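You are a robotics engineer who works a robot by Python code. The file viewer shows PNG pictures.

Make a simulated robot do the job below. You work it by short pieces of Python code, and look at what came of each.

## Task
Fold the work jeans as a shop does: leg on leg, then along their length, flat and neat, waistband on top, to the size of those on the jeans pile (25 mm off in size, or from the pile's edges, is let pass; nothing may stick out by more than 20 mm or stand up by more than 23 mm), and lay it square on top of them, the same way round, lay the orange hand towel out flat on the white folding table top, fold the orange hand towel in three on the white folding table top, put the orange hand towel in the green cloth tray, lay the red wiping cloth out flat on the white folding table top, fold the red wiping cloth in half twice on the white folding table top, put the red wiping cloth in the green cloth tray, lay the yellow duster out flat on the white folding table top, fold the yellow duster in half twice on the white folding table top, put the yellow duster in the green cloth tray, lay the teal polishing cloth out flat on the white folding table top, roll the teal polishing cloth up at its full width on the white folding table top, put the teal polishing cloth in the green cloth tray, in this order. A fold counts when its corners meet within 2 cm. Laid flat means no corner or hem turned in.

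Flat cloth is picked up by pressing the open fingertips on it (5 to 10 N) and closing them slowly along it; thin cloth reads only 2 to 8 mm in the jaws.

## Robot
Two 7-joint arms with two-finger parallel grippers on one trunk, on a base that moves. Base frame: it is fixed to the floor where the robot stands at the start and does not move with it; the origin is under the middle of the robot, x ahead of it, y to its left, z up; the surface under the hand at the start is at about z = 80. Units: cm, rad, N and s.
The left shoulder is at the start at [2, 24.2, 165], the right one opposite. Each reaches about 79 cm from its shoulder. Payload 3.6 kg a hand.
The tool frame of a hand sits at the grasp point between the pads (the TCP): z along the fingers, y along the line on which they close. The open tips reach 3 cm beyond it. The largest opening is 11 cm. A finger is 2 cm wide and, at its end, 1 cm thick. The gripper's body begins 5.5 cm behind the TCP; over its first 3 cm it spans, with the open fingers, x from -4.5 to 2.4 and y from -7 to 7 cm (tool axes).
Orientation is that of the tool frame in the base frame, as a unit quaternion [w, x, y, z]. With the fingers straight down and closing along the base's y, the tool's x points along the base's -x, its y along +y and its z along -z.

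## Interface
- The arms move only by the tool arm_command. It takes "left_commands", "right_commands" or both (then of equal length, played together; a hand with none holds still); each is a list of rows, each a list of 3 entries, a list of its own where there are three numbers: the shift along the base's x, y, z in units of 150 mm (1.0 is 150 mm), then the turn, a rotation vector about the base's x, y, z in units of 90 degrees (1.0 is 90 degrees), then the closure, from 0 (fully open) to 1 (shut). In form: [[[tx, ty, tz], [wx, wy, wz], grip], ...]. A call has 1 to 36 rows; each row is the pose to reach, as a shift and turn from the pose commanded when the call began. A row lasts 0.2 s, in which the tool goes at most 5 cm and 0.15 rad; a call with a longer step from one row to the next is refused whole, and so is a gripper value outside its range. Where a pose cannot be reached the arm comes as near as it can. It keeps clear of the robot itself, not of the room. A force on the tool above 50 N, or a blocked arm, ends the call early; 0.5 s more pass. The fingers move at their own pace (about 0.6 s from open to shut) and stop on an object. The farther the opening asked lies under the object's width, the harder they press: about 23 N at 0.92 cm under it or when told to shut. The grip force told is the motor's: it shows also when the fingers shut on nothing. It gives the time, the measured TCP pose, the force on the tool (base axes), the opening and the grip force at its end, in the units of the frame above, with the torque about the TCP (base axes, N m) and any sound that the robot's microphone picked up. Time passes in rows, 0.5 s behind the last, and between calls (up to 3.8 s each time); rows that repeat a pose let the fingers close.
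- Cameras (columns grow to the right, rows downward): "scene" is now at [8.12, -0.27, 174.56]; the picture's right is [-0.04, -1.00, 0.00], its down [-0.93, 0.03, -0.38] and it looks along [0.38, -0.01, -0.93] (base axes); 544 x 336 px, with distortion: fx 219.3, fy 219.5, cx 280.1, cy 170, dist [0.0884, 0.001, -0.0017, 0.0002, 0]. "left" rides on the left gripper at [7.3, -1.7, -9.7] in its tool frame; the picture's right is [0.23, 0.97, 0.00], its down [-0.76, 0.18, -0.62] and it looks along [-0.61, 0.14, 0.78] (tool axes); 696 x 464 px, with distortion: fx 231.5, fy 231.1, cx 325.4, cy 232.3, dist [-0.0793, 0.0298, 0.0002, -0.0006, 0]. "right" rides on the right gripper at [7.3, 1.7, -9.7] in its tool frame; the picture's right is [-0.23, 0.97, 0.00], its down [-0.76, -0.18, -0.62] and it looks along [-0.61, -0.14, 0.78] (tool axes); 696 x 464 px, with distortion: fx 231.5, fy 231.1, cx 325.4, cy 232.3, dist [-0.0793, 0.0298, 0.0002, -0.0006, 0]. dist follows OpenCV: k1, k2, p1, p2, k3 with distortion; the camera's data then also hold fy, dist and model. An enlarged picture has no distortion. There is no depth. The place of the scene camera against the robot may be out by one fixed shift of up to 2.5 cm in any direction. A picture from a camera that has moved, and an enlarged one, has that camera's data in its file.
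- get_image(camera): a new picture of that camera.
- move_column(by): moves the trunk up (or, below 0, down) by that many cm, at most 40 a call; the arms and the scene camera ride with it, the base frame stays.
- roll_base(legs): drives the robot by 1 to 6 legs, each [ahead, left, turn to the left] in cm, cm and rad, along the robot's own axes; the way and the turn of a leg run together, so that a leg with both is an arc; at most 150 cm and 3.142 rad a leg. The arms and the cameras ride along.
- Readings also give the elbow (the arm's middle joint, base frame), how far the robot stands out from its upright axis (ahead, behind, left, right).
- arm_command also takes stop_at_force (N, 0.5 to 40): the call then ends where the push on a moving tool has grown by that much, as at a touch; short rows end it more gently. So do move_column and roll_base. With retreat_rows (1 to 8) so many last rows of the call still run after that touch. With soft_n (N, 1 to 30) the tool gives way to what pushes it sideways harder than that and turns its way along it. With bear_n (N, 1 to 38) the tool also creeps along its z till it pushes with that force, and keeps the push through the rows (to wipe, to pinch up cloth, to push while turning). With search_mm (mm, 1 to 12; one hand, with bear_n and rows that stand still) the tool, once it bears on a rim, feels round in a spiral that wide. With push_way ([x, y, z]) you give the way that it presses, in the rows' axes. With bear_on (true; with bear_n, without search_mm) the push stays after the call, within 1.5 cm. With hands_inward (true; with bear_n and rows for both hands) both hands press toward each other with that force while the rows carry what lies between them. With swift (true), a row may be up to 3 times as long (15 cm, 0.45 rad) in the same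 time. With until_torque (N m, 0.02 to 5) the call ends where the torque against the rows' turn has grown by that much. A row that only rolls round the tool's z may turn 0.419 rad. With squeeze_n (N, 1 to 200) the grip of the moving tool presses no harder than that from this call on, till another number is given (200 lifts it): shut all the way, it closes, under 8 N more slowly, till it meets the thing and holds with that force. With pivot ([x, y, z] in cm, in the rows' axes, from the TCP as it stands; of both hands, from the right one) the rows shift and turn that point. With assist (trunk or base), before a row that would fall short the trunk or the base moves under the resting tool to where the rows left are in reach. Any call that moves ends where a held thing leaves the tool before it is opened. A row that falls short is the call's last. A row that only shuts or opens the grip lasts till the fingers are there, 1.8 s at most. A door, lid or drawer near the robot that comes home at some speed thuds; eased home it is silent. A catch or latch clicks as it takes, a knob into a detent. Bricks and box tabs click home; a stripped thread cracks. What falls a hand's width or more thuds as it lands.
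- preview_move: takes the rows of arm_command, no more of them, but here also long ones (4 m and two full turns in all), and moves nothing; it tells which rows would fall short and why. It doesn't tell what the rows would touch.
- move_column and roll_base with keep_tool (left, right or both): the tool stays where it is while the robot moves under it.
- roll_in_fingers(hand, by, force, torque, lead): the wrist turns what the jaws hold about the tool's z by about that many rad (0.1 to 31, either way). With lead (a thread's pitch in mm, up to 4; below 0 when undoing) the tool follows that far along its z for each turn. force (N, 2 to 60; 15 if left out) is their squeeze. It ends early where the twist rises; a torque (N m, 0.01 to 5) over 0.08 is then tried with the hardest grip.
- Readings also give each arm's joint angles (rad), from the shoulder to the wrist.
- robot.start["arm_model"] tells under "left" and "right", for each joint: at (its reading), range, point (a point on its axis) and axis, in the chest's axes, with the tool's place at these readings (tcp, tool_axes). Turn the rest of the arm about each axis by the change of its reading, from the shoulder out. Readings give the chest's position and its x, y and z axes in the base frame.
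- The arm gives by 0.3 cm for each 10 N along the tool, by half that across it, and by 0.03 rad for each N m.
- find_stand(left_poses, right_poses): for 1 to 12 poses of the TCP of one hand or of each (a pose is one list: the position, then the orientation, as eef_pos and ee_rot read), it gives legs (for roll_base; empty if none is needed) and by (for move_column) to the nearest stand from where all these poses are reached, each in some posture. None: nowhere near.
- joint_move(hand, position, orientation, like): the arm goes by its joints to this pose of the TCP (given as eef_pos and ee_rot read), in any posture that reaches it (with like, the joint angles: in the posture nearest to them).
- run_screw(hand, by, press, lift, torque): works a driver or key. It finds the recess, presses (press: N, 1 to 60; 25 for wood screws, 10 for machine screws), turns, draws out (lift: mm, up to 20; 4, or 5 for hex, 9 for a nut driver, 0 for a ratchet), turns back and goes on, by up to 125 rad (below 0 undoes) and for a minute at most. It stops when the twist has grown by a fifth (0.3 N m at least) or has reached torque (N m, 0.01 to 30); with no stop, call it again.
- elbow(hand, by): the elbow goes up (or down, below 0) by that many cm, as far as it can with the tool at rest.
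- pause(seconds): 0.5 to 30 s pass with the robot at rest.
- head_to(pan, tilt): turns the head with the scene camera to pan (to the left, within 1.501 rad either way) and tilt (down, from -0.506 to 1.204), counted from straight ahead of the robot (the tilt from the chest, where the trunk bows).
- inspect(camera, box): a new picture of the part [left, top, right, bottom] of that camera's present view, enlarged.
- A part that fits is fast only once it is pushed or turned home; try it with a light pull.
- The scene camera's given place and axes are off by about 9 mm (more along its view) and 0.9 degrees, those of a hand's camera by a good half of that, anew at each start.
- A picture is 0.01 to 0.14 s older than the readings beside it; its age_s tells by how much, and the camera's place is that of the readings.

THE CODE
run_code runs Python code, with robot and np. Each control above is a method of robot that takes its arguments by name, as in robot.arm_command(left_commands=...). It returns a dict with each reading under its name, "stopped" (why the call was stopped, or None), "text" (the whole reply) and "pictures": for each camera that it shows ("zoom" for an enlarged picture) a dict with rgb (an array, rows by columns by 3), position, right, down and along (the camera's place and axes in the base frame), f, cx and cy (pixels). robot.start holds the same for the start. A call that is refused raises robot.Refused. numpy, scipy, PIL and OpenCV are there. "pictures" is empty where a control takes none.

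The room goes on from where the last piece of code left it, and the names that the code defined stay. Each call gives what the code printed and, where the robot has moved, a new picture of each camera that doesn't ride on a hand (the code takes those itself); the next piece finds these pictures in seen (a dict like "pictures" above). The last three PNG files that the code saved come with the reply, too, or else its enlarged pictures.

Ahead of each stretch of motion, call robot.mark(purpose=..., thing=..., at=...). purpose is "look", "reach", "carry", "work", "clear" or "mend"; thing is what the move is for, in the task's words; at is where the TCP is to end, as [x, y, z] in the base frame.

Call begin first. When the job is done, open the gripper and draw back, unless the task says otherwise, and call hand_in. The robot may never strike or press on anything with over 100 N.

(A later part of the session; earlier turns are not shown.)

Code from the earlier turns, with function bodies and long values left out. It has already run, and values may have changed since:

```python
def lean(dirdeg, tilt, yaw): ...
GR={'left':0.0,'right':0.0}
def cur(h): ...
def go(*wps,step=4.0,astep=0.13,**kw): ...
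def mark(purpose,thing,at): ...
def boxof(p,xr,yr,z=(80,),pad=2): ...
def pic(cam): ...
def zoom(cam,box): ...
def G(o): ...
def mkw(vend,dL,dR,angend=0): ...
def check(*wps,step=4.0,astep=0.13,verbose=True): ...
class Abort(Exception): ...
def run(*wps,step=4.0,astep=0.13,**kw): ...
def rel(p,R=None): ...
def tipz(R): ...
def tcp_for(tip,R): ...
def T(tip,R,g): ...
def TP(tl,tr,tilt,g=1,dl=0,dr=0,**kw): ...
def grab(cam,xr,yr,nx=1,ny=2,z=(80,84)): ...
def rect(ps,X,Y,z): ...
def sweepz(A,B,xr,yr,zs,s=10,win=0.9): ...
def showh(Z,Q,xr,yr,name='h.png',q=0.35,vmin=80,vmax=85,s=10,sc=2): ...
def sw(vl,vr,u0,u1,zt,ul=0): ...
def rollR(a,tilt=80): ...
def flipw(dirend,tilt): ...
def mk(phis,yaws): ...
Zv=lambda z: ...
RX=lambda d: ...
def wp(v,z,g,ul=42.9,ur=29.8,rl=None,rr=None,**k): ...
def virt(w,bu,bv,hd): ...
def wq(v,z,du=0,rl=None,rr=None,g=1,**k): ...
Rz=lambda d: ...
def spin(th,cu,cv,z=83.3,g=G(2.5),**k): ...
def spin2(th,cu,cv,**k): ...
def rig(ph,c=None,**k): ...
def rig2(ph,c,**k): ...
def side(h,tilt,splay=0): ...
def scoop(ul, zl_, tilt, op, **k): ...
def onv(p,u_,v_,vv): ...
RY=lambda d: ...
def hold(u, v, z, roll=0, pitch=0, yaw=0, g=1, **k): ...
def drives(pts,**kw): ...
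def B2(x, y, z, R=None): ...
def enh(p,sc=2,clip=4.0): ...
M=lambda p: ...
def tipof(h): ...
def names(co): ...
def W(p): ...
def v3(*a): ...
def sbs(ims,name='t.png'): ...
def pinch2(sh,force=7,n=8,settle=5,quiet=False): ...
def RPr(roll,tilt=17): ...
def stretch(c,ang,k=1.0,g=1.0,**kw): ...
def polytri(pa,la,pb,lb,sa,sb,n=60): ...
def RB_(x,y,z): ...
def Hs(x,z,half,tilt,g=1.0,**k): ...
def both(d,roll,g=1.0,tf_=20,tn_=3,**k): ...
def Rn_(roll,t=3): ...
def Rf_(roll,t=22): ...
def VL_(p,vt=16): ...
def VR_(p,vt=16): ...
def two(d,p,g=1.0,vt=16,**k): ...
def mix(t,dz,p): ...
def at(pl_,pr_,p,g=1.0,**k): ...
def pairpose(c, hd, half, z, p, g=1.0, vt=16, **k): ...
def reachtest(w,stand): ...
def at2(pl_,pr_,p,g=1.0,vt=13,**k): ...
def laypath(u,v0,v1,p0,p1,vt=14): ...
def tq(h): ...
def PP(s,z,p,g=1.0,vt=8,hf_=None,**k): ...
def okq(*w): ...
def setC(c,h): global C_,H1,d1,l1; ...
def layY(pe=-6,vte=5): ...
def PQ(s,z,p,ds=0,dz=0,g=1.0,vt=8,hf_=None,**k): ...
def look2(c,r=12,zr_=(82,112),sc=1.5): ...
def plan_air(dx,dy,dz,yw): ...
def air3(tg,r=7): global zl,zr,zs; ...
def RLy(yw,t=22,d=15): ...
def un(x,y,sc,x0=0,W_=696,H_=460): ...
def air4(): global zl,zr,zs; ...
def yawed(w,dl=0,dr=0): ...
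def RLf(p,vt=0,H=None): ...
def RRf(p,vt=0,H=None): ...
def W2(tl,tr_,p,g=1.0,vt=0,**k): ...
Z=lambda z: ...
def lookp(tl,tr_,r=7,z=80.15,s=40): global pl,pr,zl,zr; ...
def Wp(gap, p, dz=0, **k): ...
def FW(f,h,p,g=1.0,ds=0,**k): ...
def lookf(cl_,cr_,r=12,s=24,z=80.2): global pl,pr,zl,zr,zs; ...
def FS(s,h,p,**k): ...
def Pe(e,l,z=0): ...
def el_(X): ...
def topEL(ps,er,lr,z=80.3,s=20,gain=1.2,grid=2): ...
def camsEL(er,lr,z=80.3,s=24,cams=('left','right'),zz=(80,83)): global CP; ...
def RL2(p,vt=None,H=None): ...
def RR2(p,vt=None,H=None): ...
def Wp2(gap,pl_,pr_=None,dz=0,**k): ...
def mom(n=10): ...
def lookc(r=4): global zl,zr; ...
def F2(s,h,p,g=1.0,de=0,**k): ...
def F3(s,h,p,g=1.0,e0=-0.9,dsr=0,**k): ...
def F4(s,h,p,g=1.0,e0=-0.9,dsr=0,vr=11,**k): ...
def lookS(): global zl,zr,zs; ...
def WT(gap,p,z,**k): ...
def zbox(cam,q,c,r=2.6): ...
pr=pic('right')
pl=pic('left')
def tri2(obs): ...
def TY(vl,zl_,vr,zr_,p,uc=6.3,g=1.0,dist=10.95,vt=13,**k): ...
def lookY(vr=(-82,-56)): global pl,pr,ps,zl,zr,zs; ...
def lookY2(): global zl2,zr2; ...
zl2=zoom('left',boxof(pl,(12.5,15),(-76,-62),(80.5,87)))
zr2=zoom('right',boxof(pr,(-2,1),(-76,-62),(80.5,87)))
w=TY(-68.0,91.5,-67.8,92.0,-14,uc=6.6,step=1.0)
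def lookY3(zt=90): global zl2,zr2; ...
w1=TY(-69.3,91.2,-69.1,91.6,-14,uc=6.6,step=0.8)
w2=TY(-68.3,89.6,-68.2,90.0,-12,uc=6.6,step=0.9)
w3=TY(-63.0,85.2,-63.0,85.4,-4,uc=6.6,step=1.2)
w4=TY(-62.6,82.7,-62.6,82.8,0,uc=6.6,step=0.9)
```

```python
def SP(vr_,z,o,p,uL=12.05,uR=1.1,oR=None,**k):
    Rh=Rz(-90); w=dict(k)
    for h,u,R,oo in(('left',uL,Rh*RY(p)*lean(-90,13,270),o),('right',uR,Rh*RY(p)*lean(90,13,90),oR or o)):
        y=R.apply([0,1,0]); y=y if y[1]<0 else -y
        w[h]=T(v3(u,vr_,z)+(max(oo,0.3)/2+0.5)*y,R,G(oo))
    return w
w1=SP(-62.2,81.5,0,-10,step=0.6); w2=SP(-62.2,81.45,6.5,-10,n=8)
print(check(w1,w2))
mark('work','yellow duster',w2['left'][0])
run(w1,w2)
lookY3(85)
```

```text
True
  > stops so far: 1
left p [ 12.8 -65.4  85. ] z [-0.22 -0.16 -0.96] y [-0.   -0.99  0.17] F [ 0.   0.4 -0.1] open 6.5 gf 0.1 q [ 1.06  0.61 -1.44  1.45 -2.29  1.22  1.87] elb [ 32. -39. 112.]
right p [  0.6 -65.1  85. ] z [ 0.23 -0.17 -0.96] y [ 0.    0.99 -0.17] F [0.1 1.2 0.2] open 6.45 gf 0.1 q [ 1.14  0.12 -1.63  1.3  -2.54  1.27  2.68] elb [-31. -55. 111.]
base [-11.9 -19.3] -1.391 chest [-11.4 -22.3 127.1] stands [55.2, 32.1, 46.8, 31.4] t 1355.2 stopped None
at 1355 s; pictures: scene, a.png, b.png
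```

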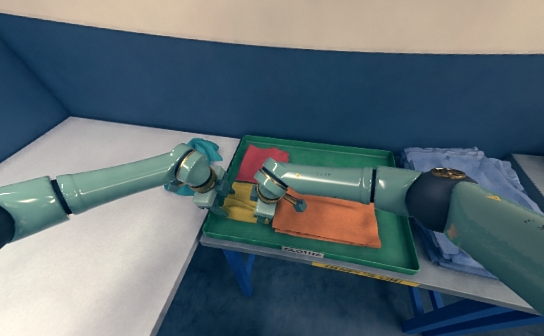

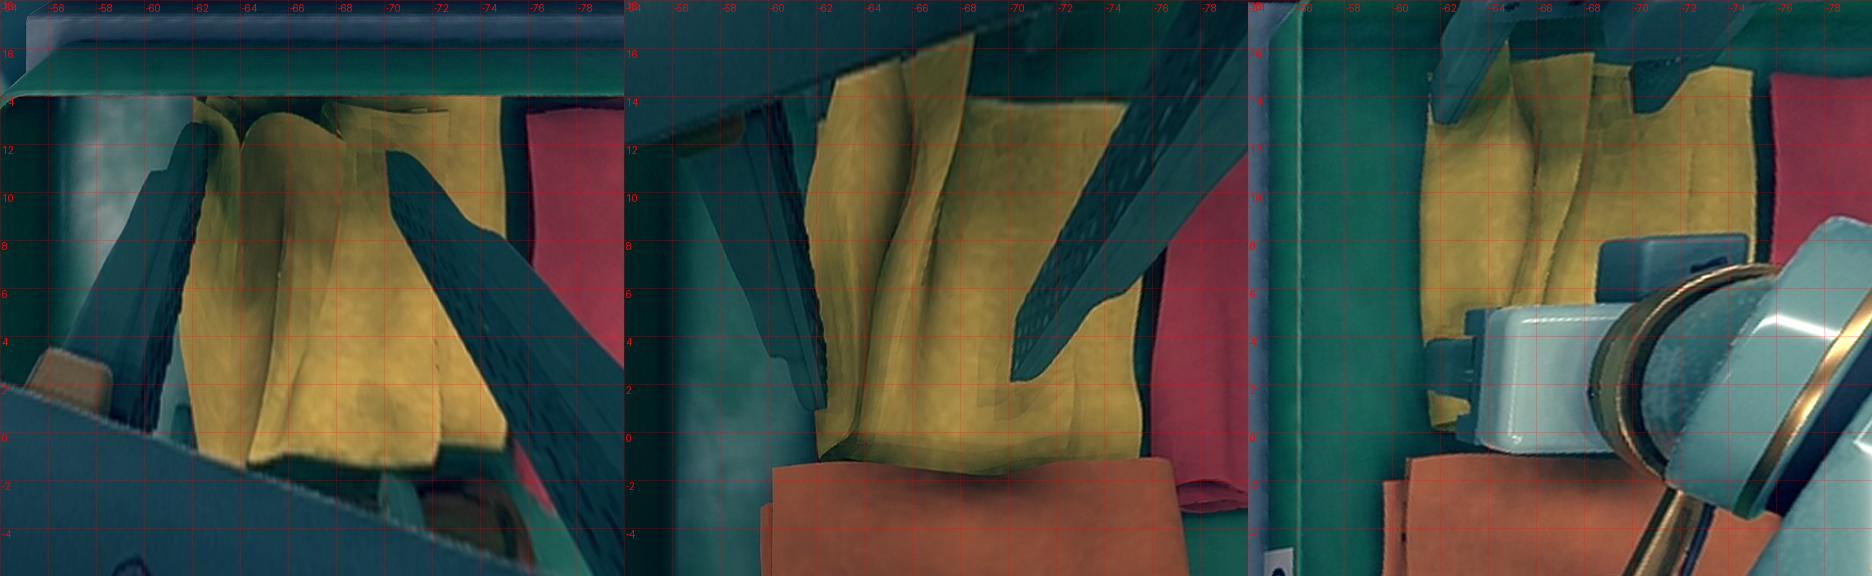

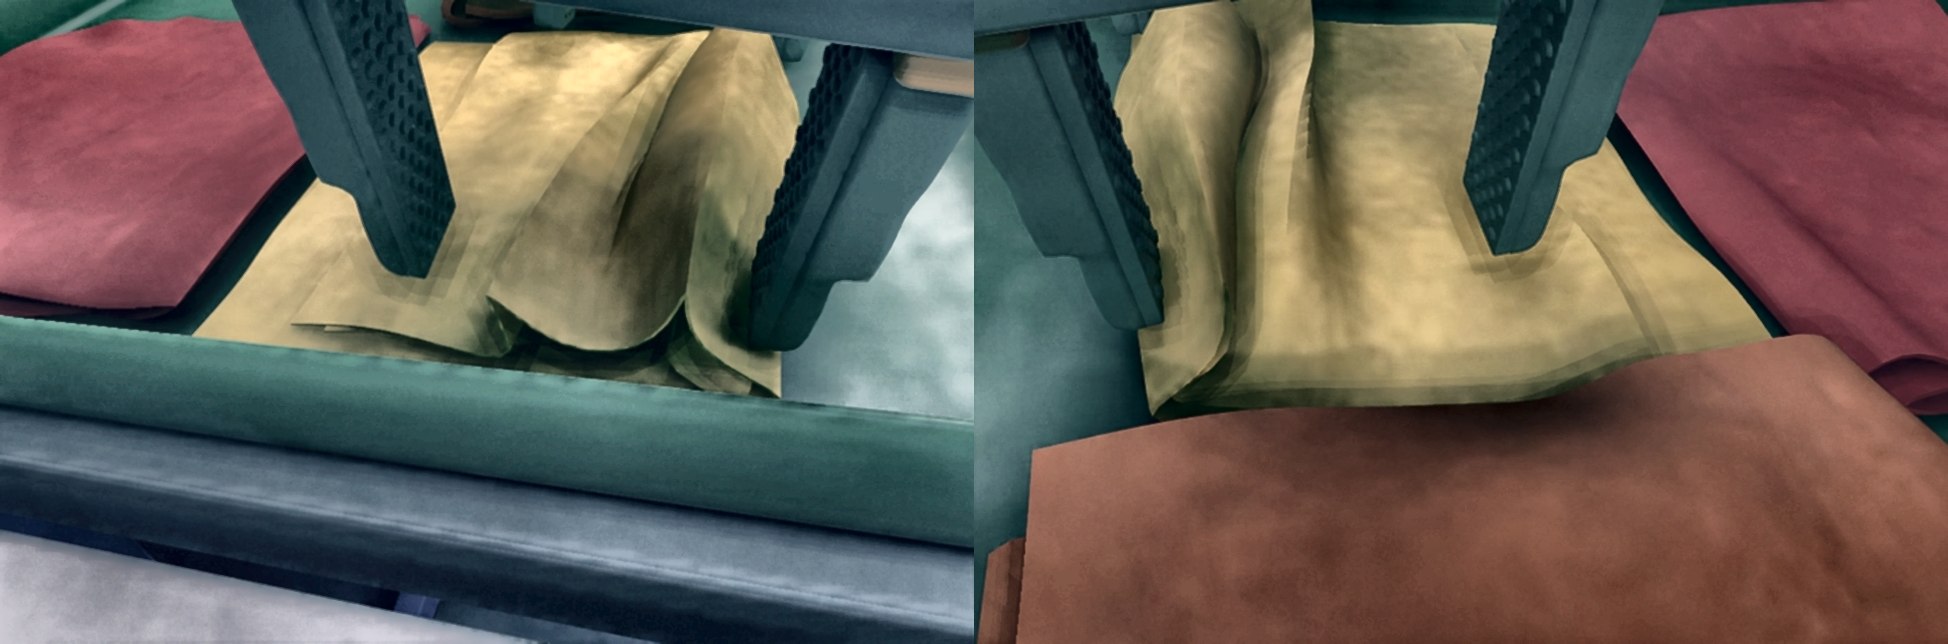

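```python
w1=SP(-62.3,83.0,6.2,-6,step=1.0); w2=SP(-63.3,83.0,5.5,-3,step=1.0); w3=SP(-63.3,81.3,5.5,-1,step=0.7)
run(w1,w2,w3)
st={h:cur(h) for h in('left','right')}
r=go(dict(left=(st['left'][0],w3['left'][1],G(5.5)),right=(st['right'][0],w3['right'][1],G(5.5)),n=4),bear_n=4.5,bear_on=True,push_way=[0,0,-1])
print(tq('left'),tq('right'),tipof('left'),tipof('right'))
lookY3(85)
```

```text
> stops so far: 1
left p [ 12.6 -66.4  84.2] z [-0.23 -0.02 -0.97] y [ 0.   -1.    0.02] F [ 0.8 -0.3  0.9] open 5.48 gf 0.0 q [ 1.11  0.51 -1.46  1.24 -2.16  1.34  1.7 ] elb [ 30. -42. 112.]
right p [  0.4 -66.6  84.2] z [ 0.23 -0.02 -0.97] y [ 0.    1.   -0.02] F [0.4 0.7 0.8] open 5.47 gf 0.1 q [ 1.13  0.08 -1.56  1.1  -2.33  1.28  2.45] elb [-29. -55. 111.]
base [-11.9 -19.3] -1.391 chest [-11.4 -22.3 127.1] stands [57.0, 32.1, 43.8, 30.5] t 1356.9 stopped None
  > stops so far: 1
left p [ 12.6 -66.5  84. ] z [-0.23 -0.02 -0.97] y [-0.   -1.    0.02] F [-0.   0.4  3.3] open 5.48 gf 0.1 q [ 1.11  0.5  -1.46  1.22 -2.15  1.34  1.69] elb [ 29. -42. 112.]
right p [  0.3 -66.5  84.2] z [ 0.22 -0.02 -0.97] y [ 0.    1.   -0.02] F [ 0.1 -0.6  3.6] open 5.47 gf 0.0 q [ 1.13  0.07 -1.56  1.08 -2.33  1.29  2.45] elb [-29. -55. 111.]
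base [-11.9 -19.3] -1.391 chest [-11.4 -22.2 127.1] stands [57.0, 32.1, 43.6, 30.4] t 1358.3 stopped None
[ 0.09477962 -0.00410172 -0.01      ] [ 0.12060108  0.00744177 -0.01      ] [ 11.95172032 -66.55573534  81.12934258] [  1.01829538 -66.59942195  81.32615717]
at 1358 s; pictures: scene, a.png, b.png
```

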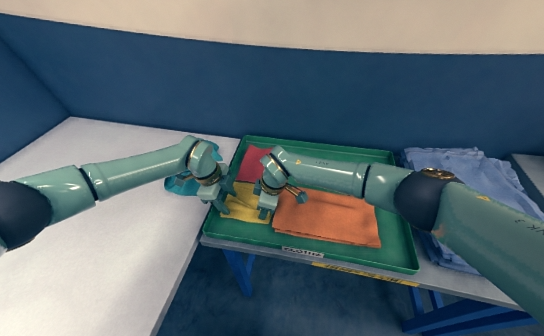

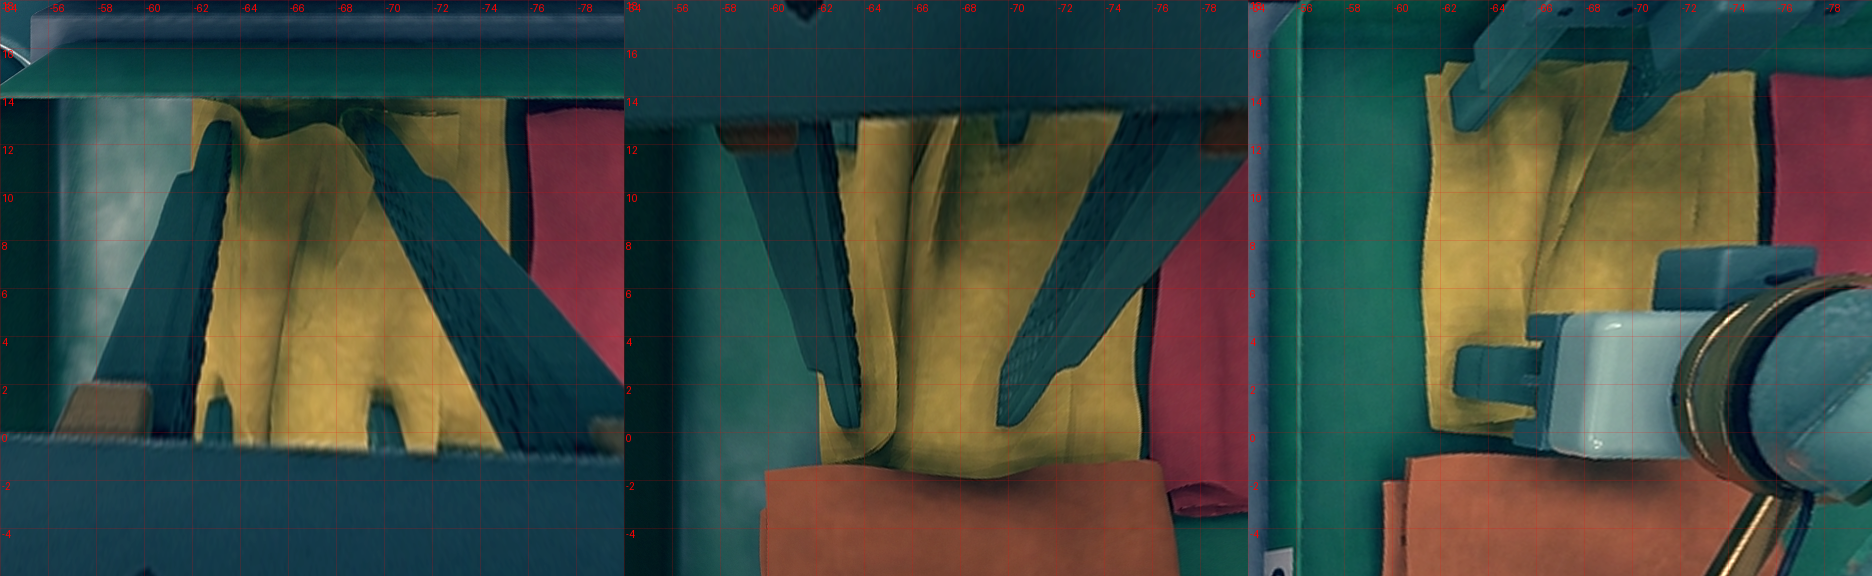

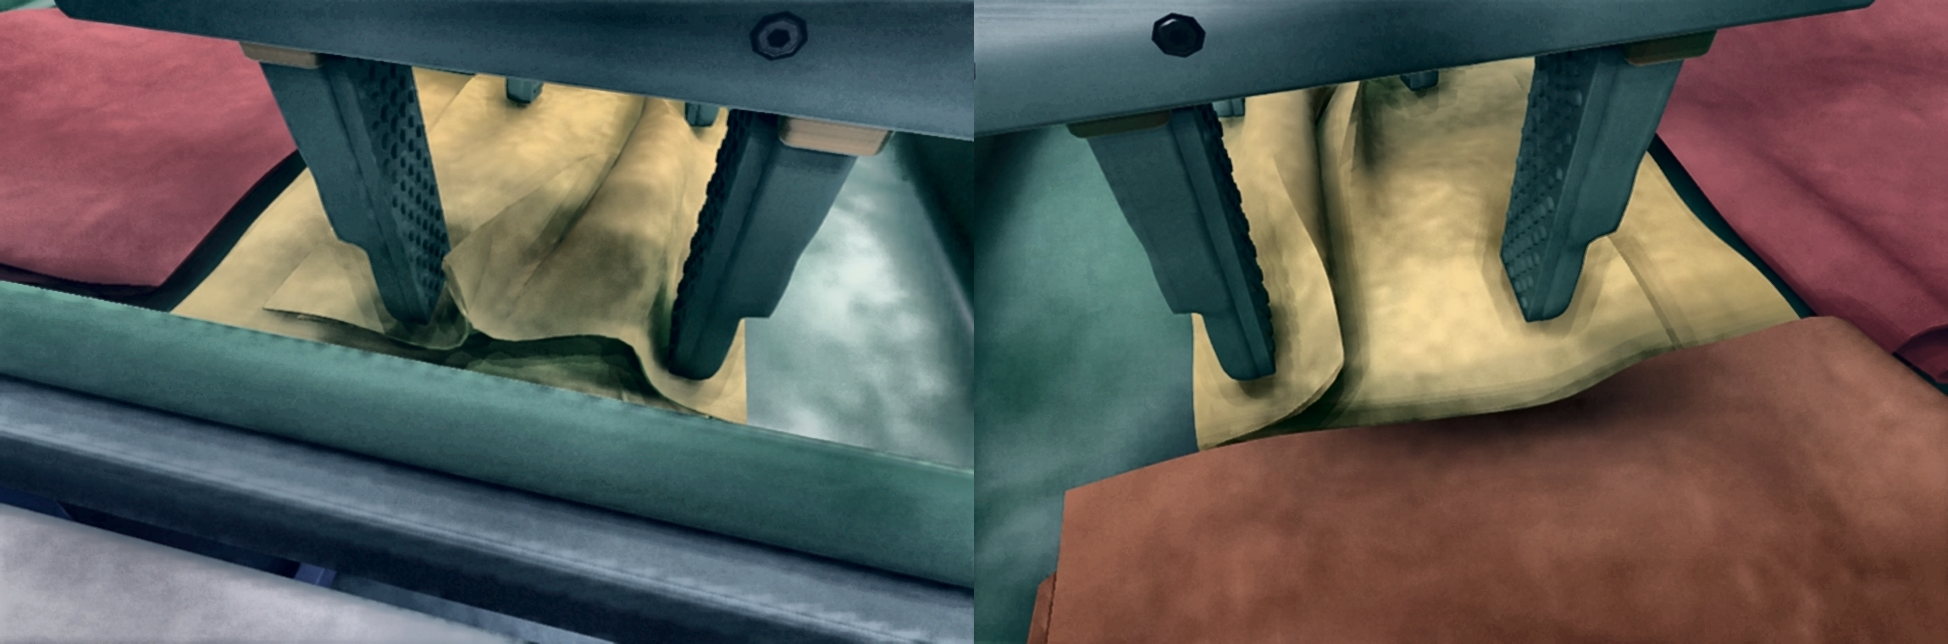

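```python
def SP2(oL,oR,pL,pR,**k):
    w=dict(k); w['left']=SP(vL0,zL0,oL,pL,uL=11.95)['left']; w['right']=SP(vR0,zR0,oR,pR,uR=1.02)['right']; return w
def reartip(h):
    R=cur(h)[1]; y=R.apply([0,1,0]); y=y if y[1]<0 else -y; o=(1-GR[h])*11
    return tipof(h)-(o/2+0.5)*y
a_,b_=reartip('left'),reartip('right'); print(a_,b_); vL0,zL0,vR0,zR0=a_[1],a_[2],b_[1],b_[2]
r=go(SP2(5.5,5.5,0.5,2.0,n=3),dict(left=(),right=(),n=2),bear_n=4.5,bear_on=True,push_way=[0,0,-1])
print(tq('left'),tq('right'),reartip('left'),reartip('right'))
```

```text
[ 11.95306013 -63.30631527  81.06796325] [  1.02648375 -63.34989523  81.27130216]
  > stops so far: 1
left p [ 12.5 -66.4  83.9] z [-0.22  0.01 -0.97] y [-0.   -1.   -0.01] F [ 0.8 -0.1  4.8] open 5.48 gf 0.1 q [ 1.12  0.48 -1.47  1.18 -2.14  1.37  1.66] elb [ 29. -42. 112.]
right p [  0.5 -66.7  83.8] z [ 0.22  0.04 -0.97] y [-0.01  1.    0.04] F [-0.5  0.5  4. ] open 5.47 gf 0.1 q [ 1.13  0.05 -1.54  1.01 -2.26  1.31  2.36] elb [-28. -55. 111.]
base [-11.9 -19.3] -1.391 chest [-11.4 -22.2 127.1] stands [57.4, 32.1, 42.9, 30.1] t 1359.5 stopped None
[ 0.09698187 -0.02635369  0.04      ] [ 0.07169264  0.0475412  -0.04      ] [ 11.82085824 -63.14112794  81.05792637] [  1.13696539 -63.2922819   81.04962268]
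at 1360 s; pictures: scene
```

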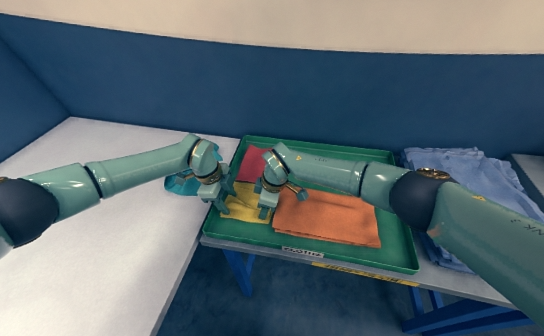

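```python
zL0=81.06; zR0=81.05
r=go(SP2(7.3,8.2,0.4,1.5,n=5),dict(left=(),right=(),n=1),bear_n=4.5,bear_on=True,push_way=[0,0,-1])
print(tq('left'),tq('right'),reartip('left'),reartip('right'))
lookY3(85)
```

```text
> stops so far: 1
left p [ 12.8 -67.5  83.9] z [-0.22  0.   -0.97] y [ 0.   -1.   -0.01] F [0.3 0.8 3.5] open 7.36 gf 0.0 q [ 1.12  0.45 -1.46  1.12 -2.12  1.37  1.63] elb [ 28. -43. 112.]
right p [  0.4 -68.1  83.9] z [ 0.23  0.02 -0.97] y [0.   1.   0.02] F [0.3 0.6 3.3] open 8.14 gf 0.2 q [ 1.14  0.04 -1.53  0.96 -2.25  1.29  2.33] elb [-28. -55. 112.]
base [-11.9 -19.3] -1.391 chest [-11.4 -22.2 126.9] stands [58.3, 32.1, 42.1, 30.0] t 1361.2 stopped None
[0.12994232 0.00387227 0.03      ] [-0.12637282  0.00546896  0.05      ] [ 12.08534976 -63.30858466  81.02755373] [  1.04856858 -63.44041056  81.03587208]
at 1361 s; pictures: scene, a.png, b.png
```

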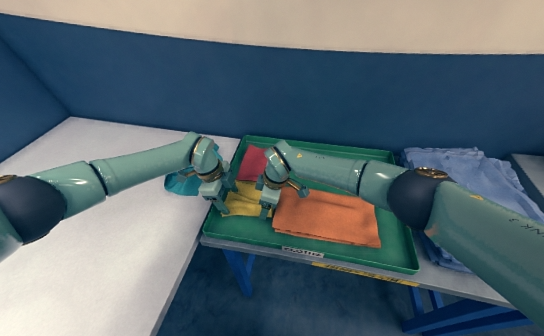

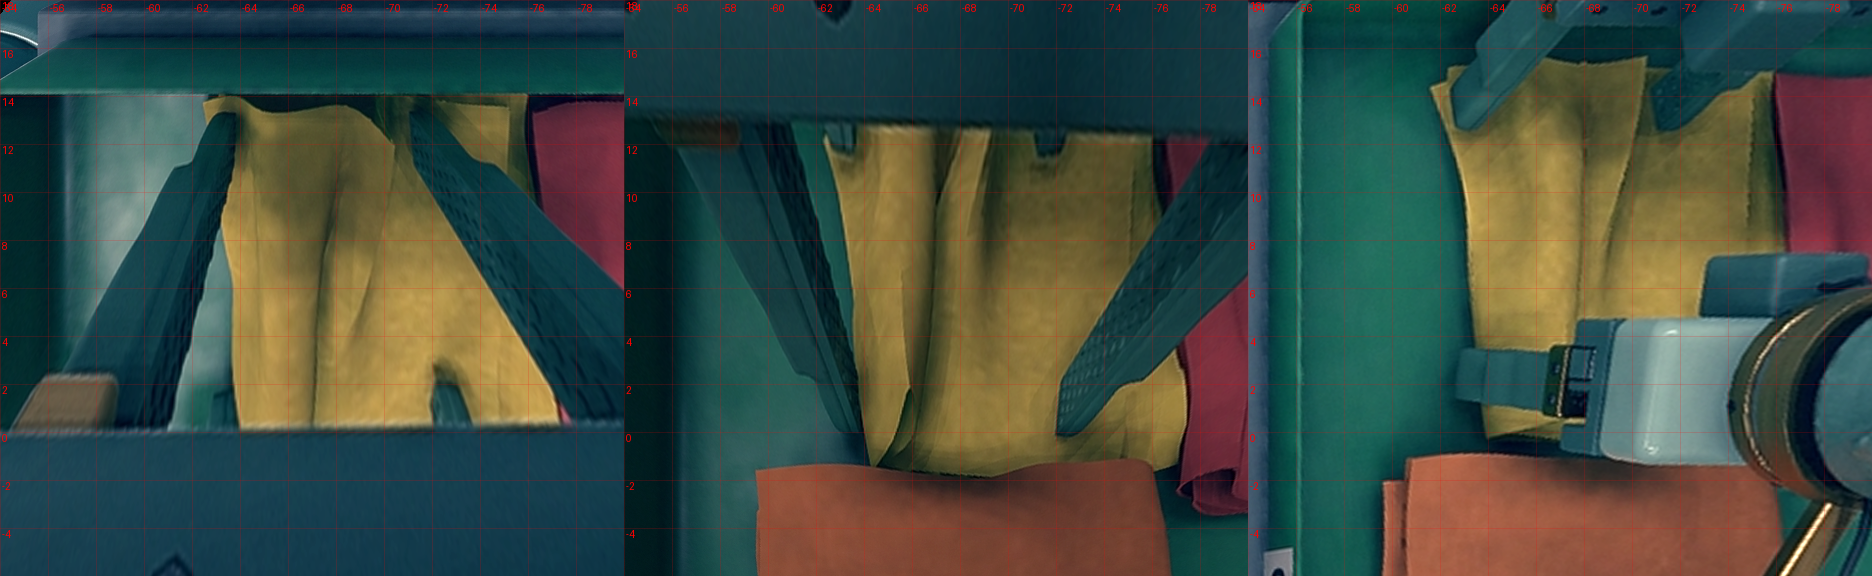

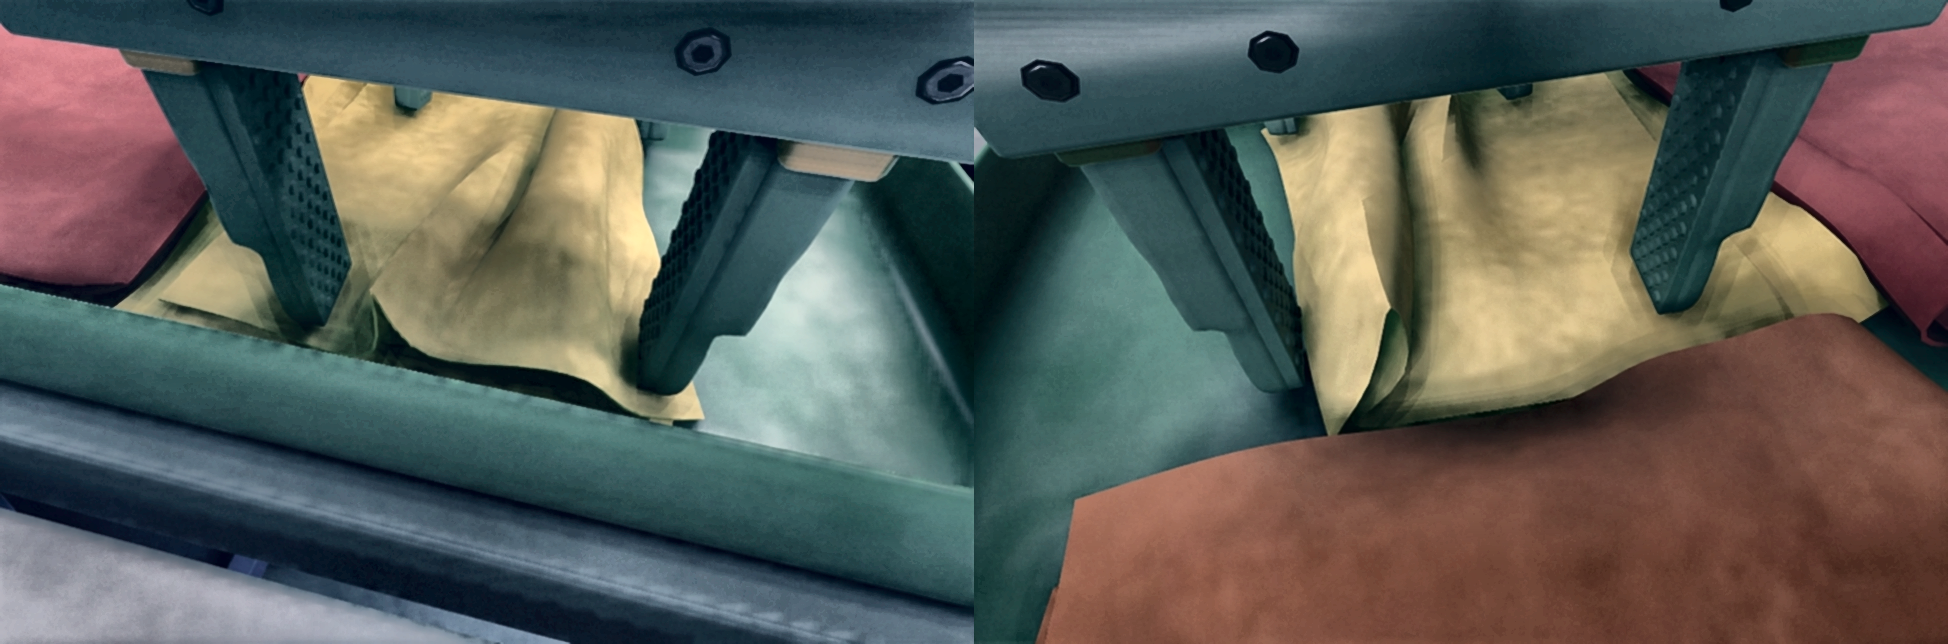

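```python
w=dict(right=SP(-65.6,84.6,6.0,-3,uR=1.2)['right'],step=1.2)
w0=dict(right=(cur('right')[0]+Z(3.3),None,None),step=1.2)
mark('mend','yellow duster',w['right'][0])
run(w0,w)
lookY3(85)
zr2=zoom('right',boxof(pr,(-2,3),(-79,-60),(80.5,84))); enh(zr2,2.2,3).rotate(180).save('b.png'); print(pr['position'])
```

```text
> stops so far: 1
left p [ 12.8 -67.5  83.9] z [-0.22  0.   -0.97] y [ 0.   -1.   -0.01] F [-0.3  0.6  3.9] open 7.36 gf 0.1 q [ 1.13  0.45 -1.46  1.12 -2.12  1.37  1.63] elb [ 28. -43. 112.]
right p [  0.4 -68.8  87.4] z [ 0.22 -0.04 -0.97] y [ 0.    1.   -0.04] F [-0.2  0.6 -0.8] open 6.02 gf 0.3 q [ 1.2   0.08 -1.55  1.09 -2.31  1.33  2.42] elb [-29. -56. 113.]
base [-11.9 -19.3] -1.391 chest [-11.4 -22.3 126.9] stands [58.3, 32.1, 42.1, 30.5] t 1362.4 stopped None
[ -9.66750612 -66.78977629  95.88476366]
at 1362 s; pictures: scene, a.png, b.png
```

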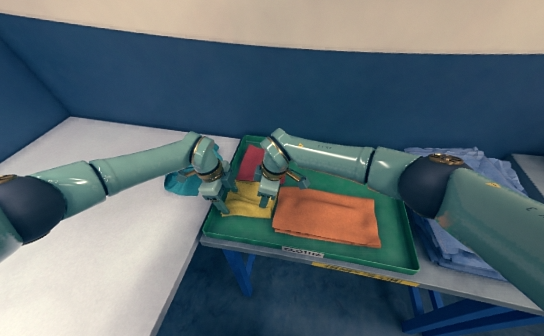

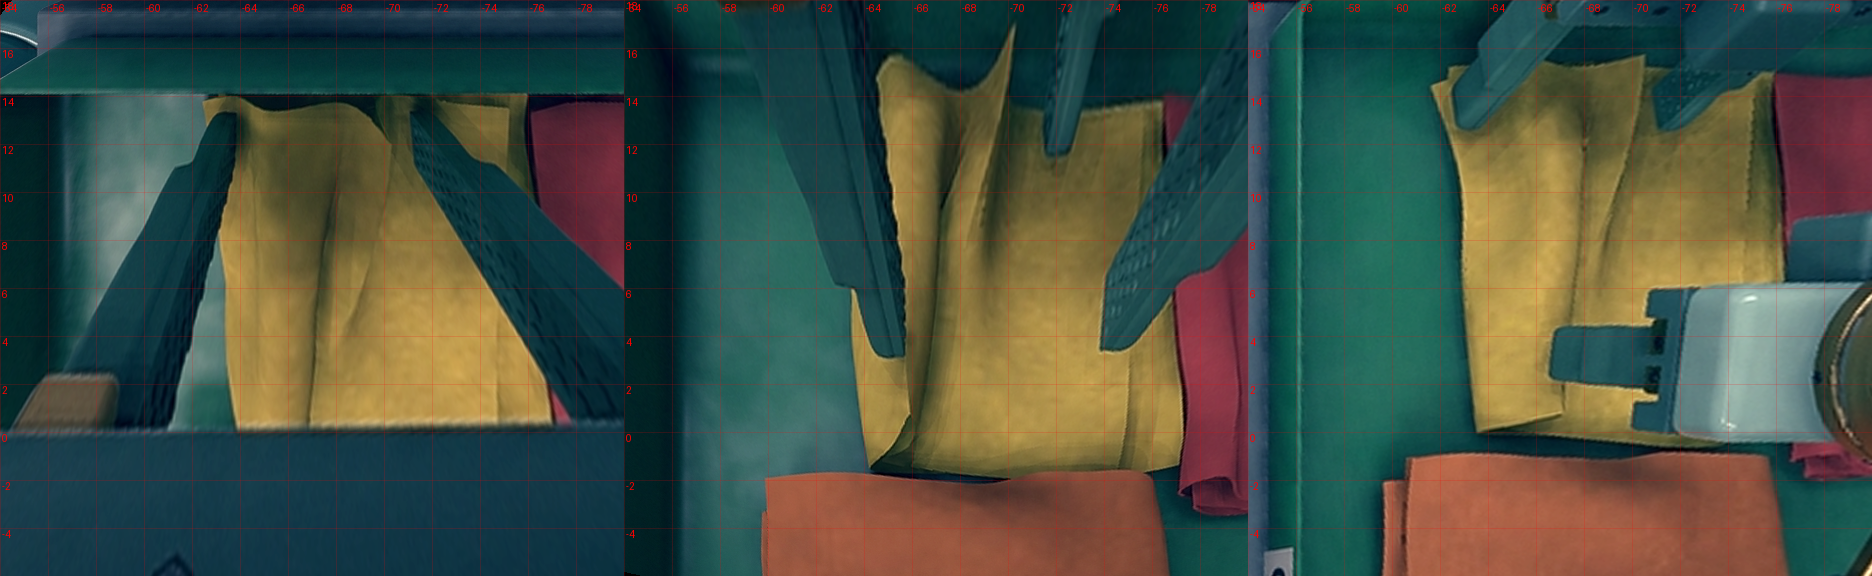

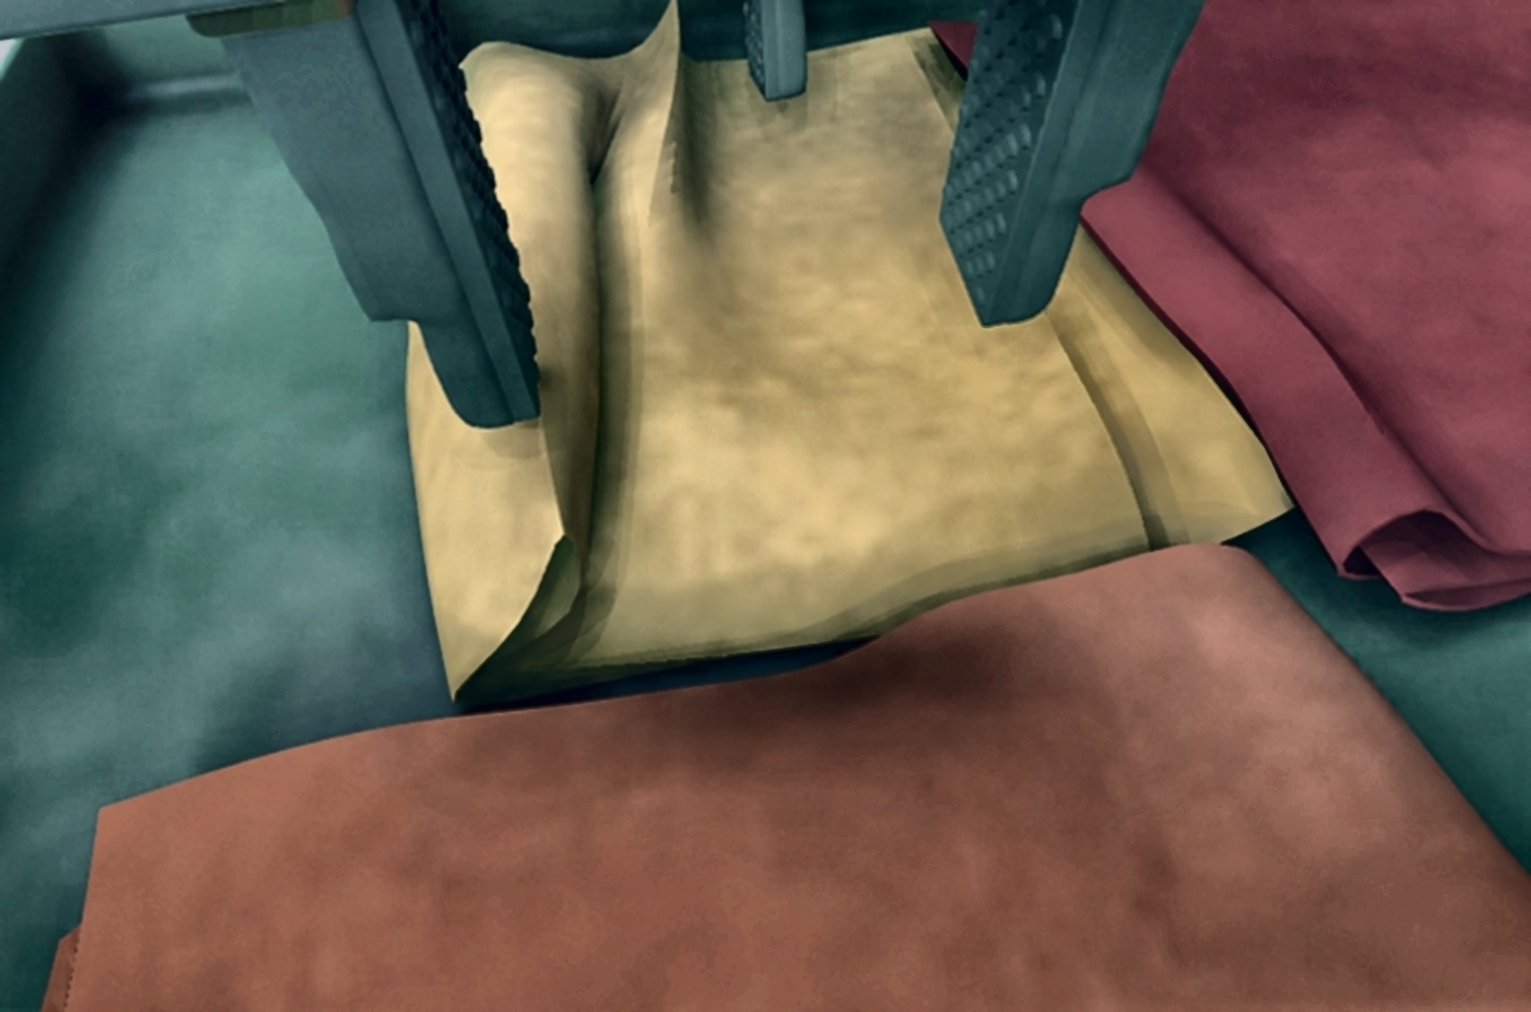

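```python
SR=lambda v,z,o,p,**k: dict(right=SP(v,z,o,p,uR=0.9)['right'],**k)
run(SR(-65.8,83.5,6.0,-3,step=0.6),SR(-64.9,82.9,6.8,-3,n=2),SR(-64.0,82.2,7.6,-2,n=2))
pr=pic('right'); zr2=zoom('right',boxof(pr,(-2,3),(-79,-60),(80.5,84))); enh(zr2,2.0,3).rotate(180).save('b.png')
```

```text
> stops so far: 1
left p [ 12.8 -67.5  83.9] z [-0.22  0.   -0.97] y [ 0.   -1.   -0.01] F [0.2 0.7 5. ] open 7.36 gf 0.0 q [ 1.13  0.45 -1.46  1.12 -2.12  1.37  1.63] elb [ 28. -43. 112.]
right p [  0.3 -68.2  85.5] z [ 0.22 -0.04 -0.97] y [ 0.    1.   -0.04] F [ 0.1 -0.3  0.6] open 7.58 gf 0.1 q [ 1.17  0.07 -1.56  1.06 -2.32  1.3   2.42] elb [-29. -55. 112.]
base [-11.9 -19.3] -1.391 chest [-11.4 -22.3 126.9] stands [58.4, 32.1, 42.1, 30.4] t 1364.0 stopped None
at 1364 s; pictures: scene, b.png
```

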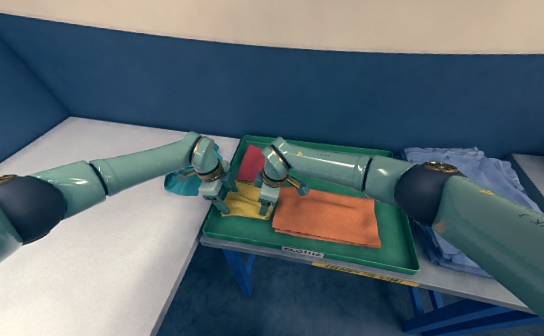

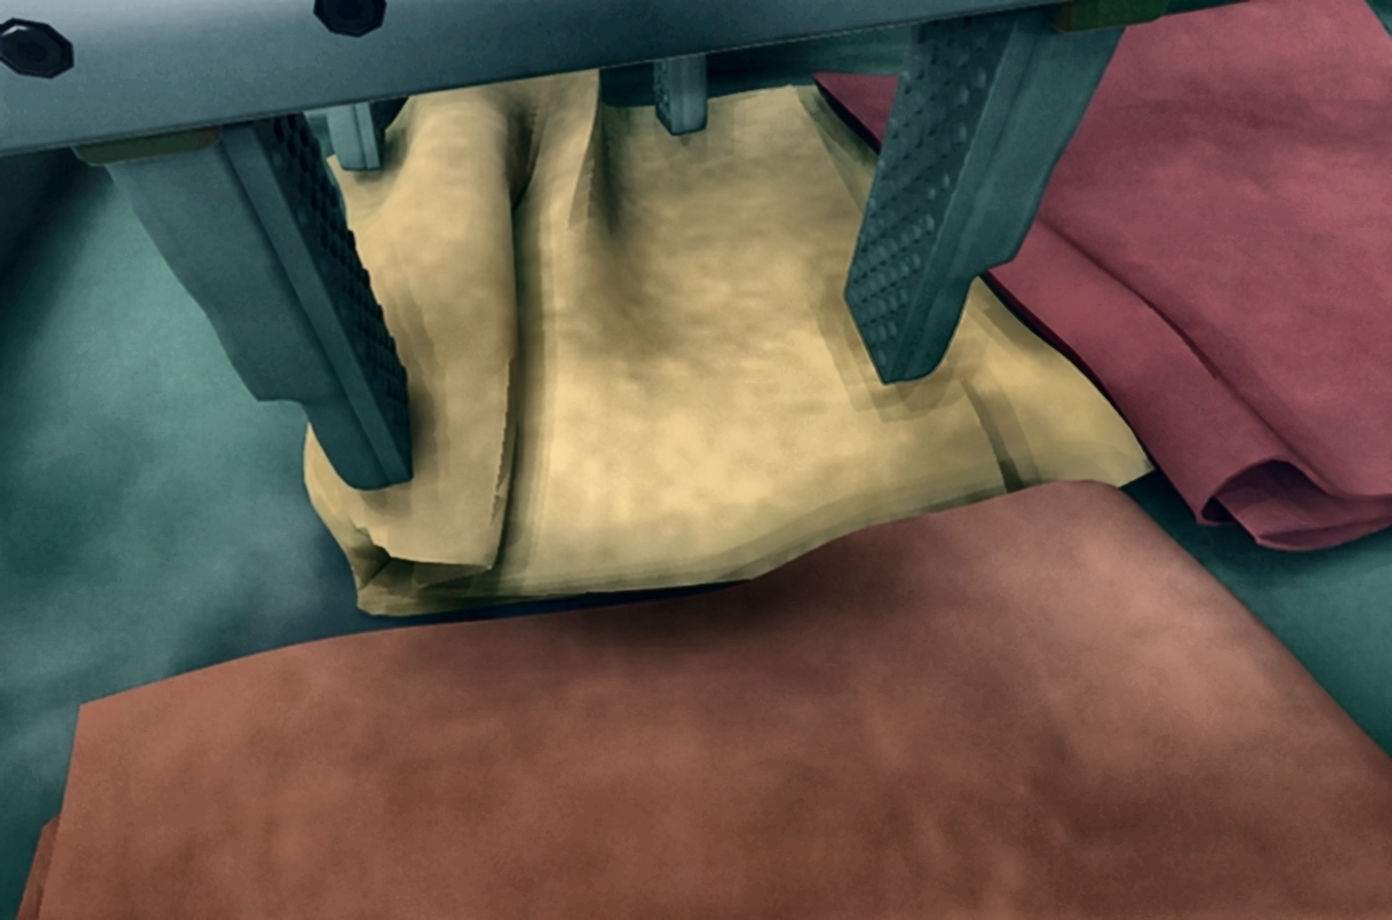

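```python
w=SR(-62.8,81.25,8.6,-0.5,n=2)
run(SR(-63.0,81.9,8.4,-1.5,n=2),w)
r=go(dict(right=(cur('right')[0],w['right'][1],G(8.6)),n=4),bear_n=4.5,bear_on=True,push_way=[0,0,-1])
print(tq('right'),reartip('right'))
pr=pic('right'); zr2=zoom('right',boxof(pr,(-2,3),(-79,-60),(80.5,84))); enh(zr2,2.0,3).rotate(180).save('b.png')
```

```text
> stops so far: 1
left p [ 12.8 -67.5  83.9] z [-0.22  0.   -0.97] y [ 0.   -1.   -0.01] F [-0.2  0.3  4.1] open 7.36 gf 0.1 q [ 1.13  0.45 -1.46  1.12 -2.12  1.37  1.63] elb [ 28. -43. 112.]
right p [  0.1 -67.7  84.2] z [ 0.22 -0.   -0.97] y [ 0.  1. -0.] F [ 0.3 -0.1 -0.2] open 8.57 gf 0.1 q [ 1.14  0.06 -1.55  1.02 -2.29  1.29  2.38] elb [-29. -55. 112.]
base [-11.9 -19.3] -1.391 chest [-11.4 -22.3 126.9] stands [58.4, 32.1, 42.1, 30.2] t 1365.4 stopped None
  > stops so far: 1
left p [ 12.8 -67.5  83.9] z [-0.22  0.   -0.97] y [ 0.   -1.   -0.01] F [ 0.7 -0.1  3.6] open 7.36 gf 0.0 q [ 1.13  0.45 -1.46  1.12 -2.13  1.37  1.63] elb [ 28. -43. 112.]
right p [  0.1 -67.7  83.7] z [ 0.23 -0.02 -0.97] y [ 0.    1.   -0.02] F [-0.4  1.1  4. ] open 8.56 gf 0.1 q [ 1.13  0.06 -1.55  1.02 -2.3   1.27  2.39] elb [-29. -55. 112.]
base [-11.9 -19.3] -1.391 chest [-11.4 -22.2 126.9] stands [58.3, 32.1, 42.0, 30.2] t 1366.4 stopped None
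[-0.12280333  0.0148102  -0.02      ] [  0.77892356 -62.91721748  80.73429417]
at 1366 s; pictures: scene, b.png
```

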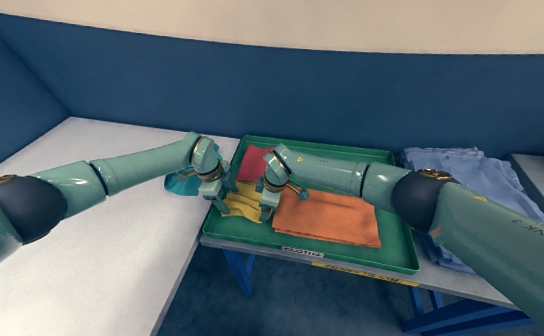

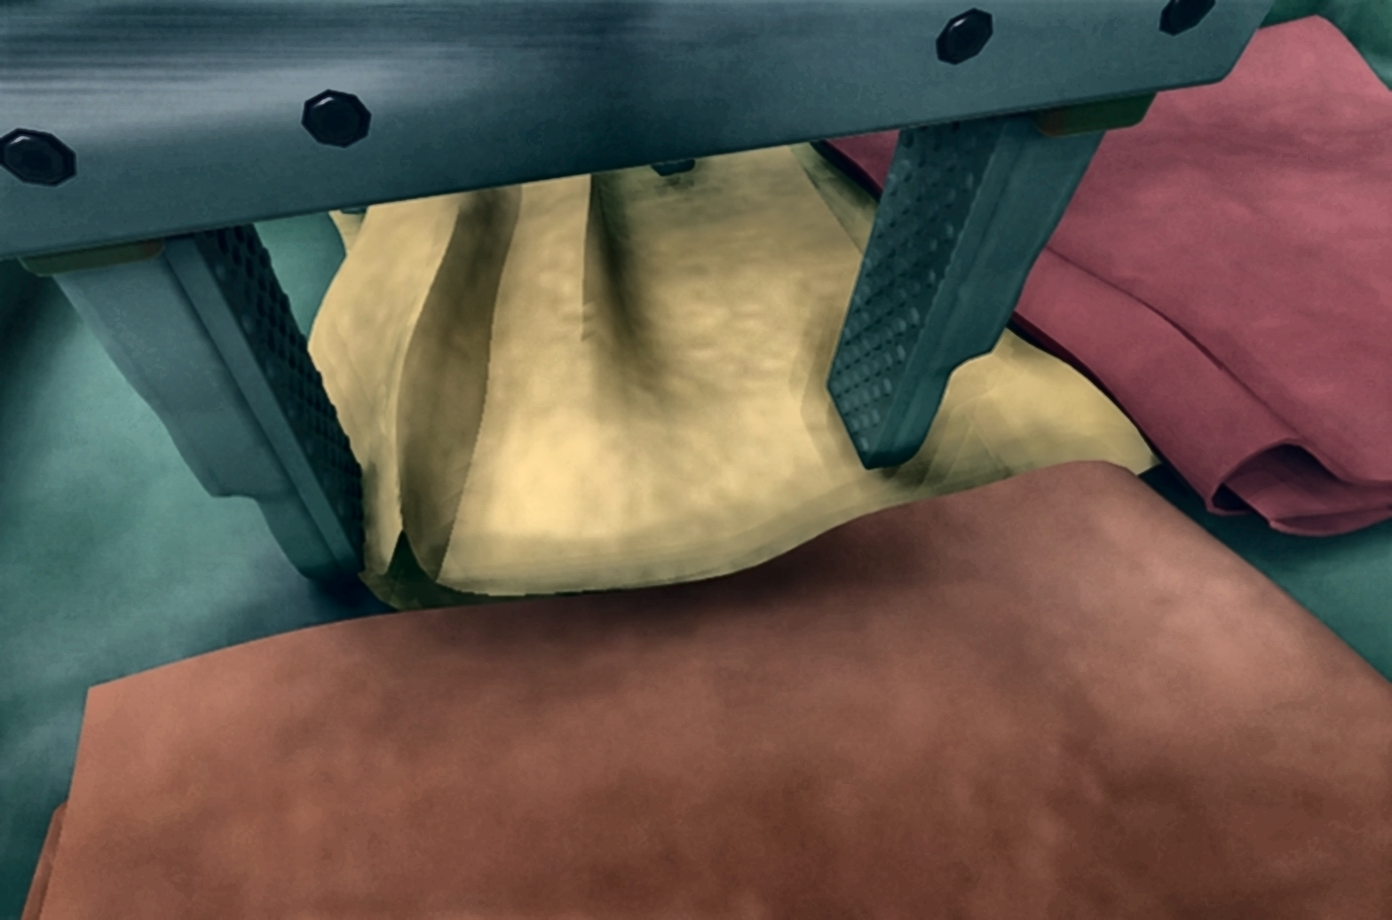

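```python
run(SR(-62.5,82.0,8.6,-3,step=1.3),SR(-62.5,85.0,8.0,-4,step=1.5),SR(-65.8,85.0,6.0,-6,step=1.7),SR(-66.0,82.7,6.0,-6,step=1.2),SR(-62.6,82.5,8.6,-5,step=0.9))
lookY3(85)
zr2=zoom('right',boxof(pr,(-2,3),(-79,-58),(80.5,84))); enh(zr2,2.0,3).rotate(180).save('b.png')
```

```text
> stops so far: 1
left p [ 12.8 -67.5  83.9] z [-0.22  0.   -0.97] y [ 0.   -1.   -0.01] F [-0.1 -0.6  3.9] open 7.36 gf 0.0 q [ 1.13  0.45 -1.46  1.12 -2.13  1.37  1.63] elb [ 28. -43. 112.]
right p [  0.2 -66.9  85.6] z [ 0.22 -0.09 -0.97] y [-0.    1.   -0.09] F [ 0.3 -0.1  0.1] open 8.62 gf 0.1 q [ 1.16  0.11 -1.58  1.18 -2.4   1.29  2.52] elb [-30. -56. 112.]
base [-11.9 -19.3] -1.391 chest [-11.4 -22.3 126.9] stands [58.3, 32.1, 42.1, 30.9] t 1369.2 stopped None
at 1369 s; pictures: scene, a.png, b.png
```

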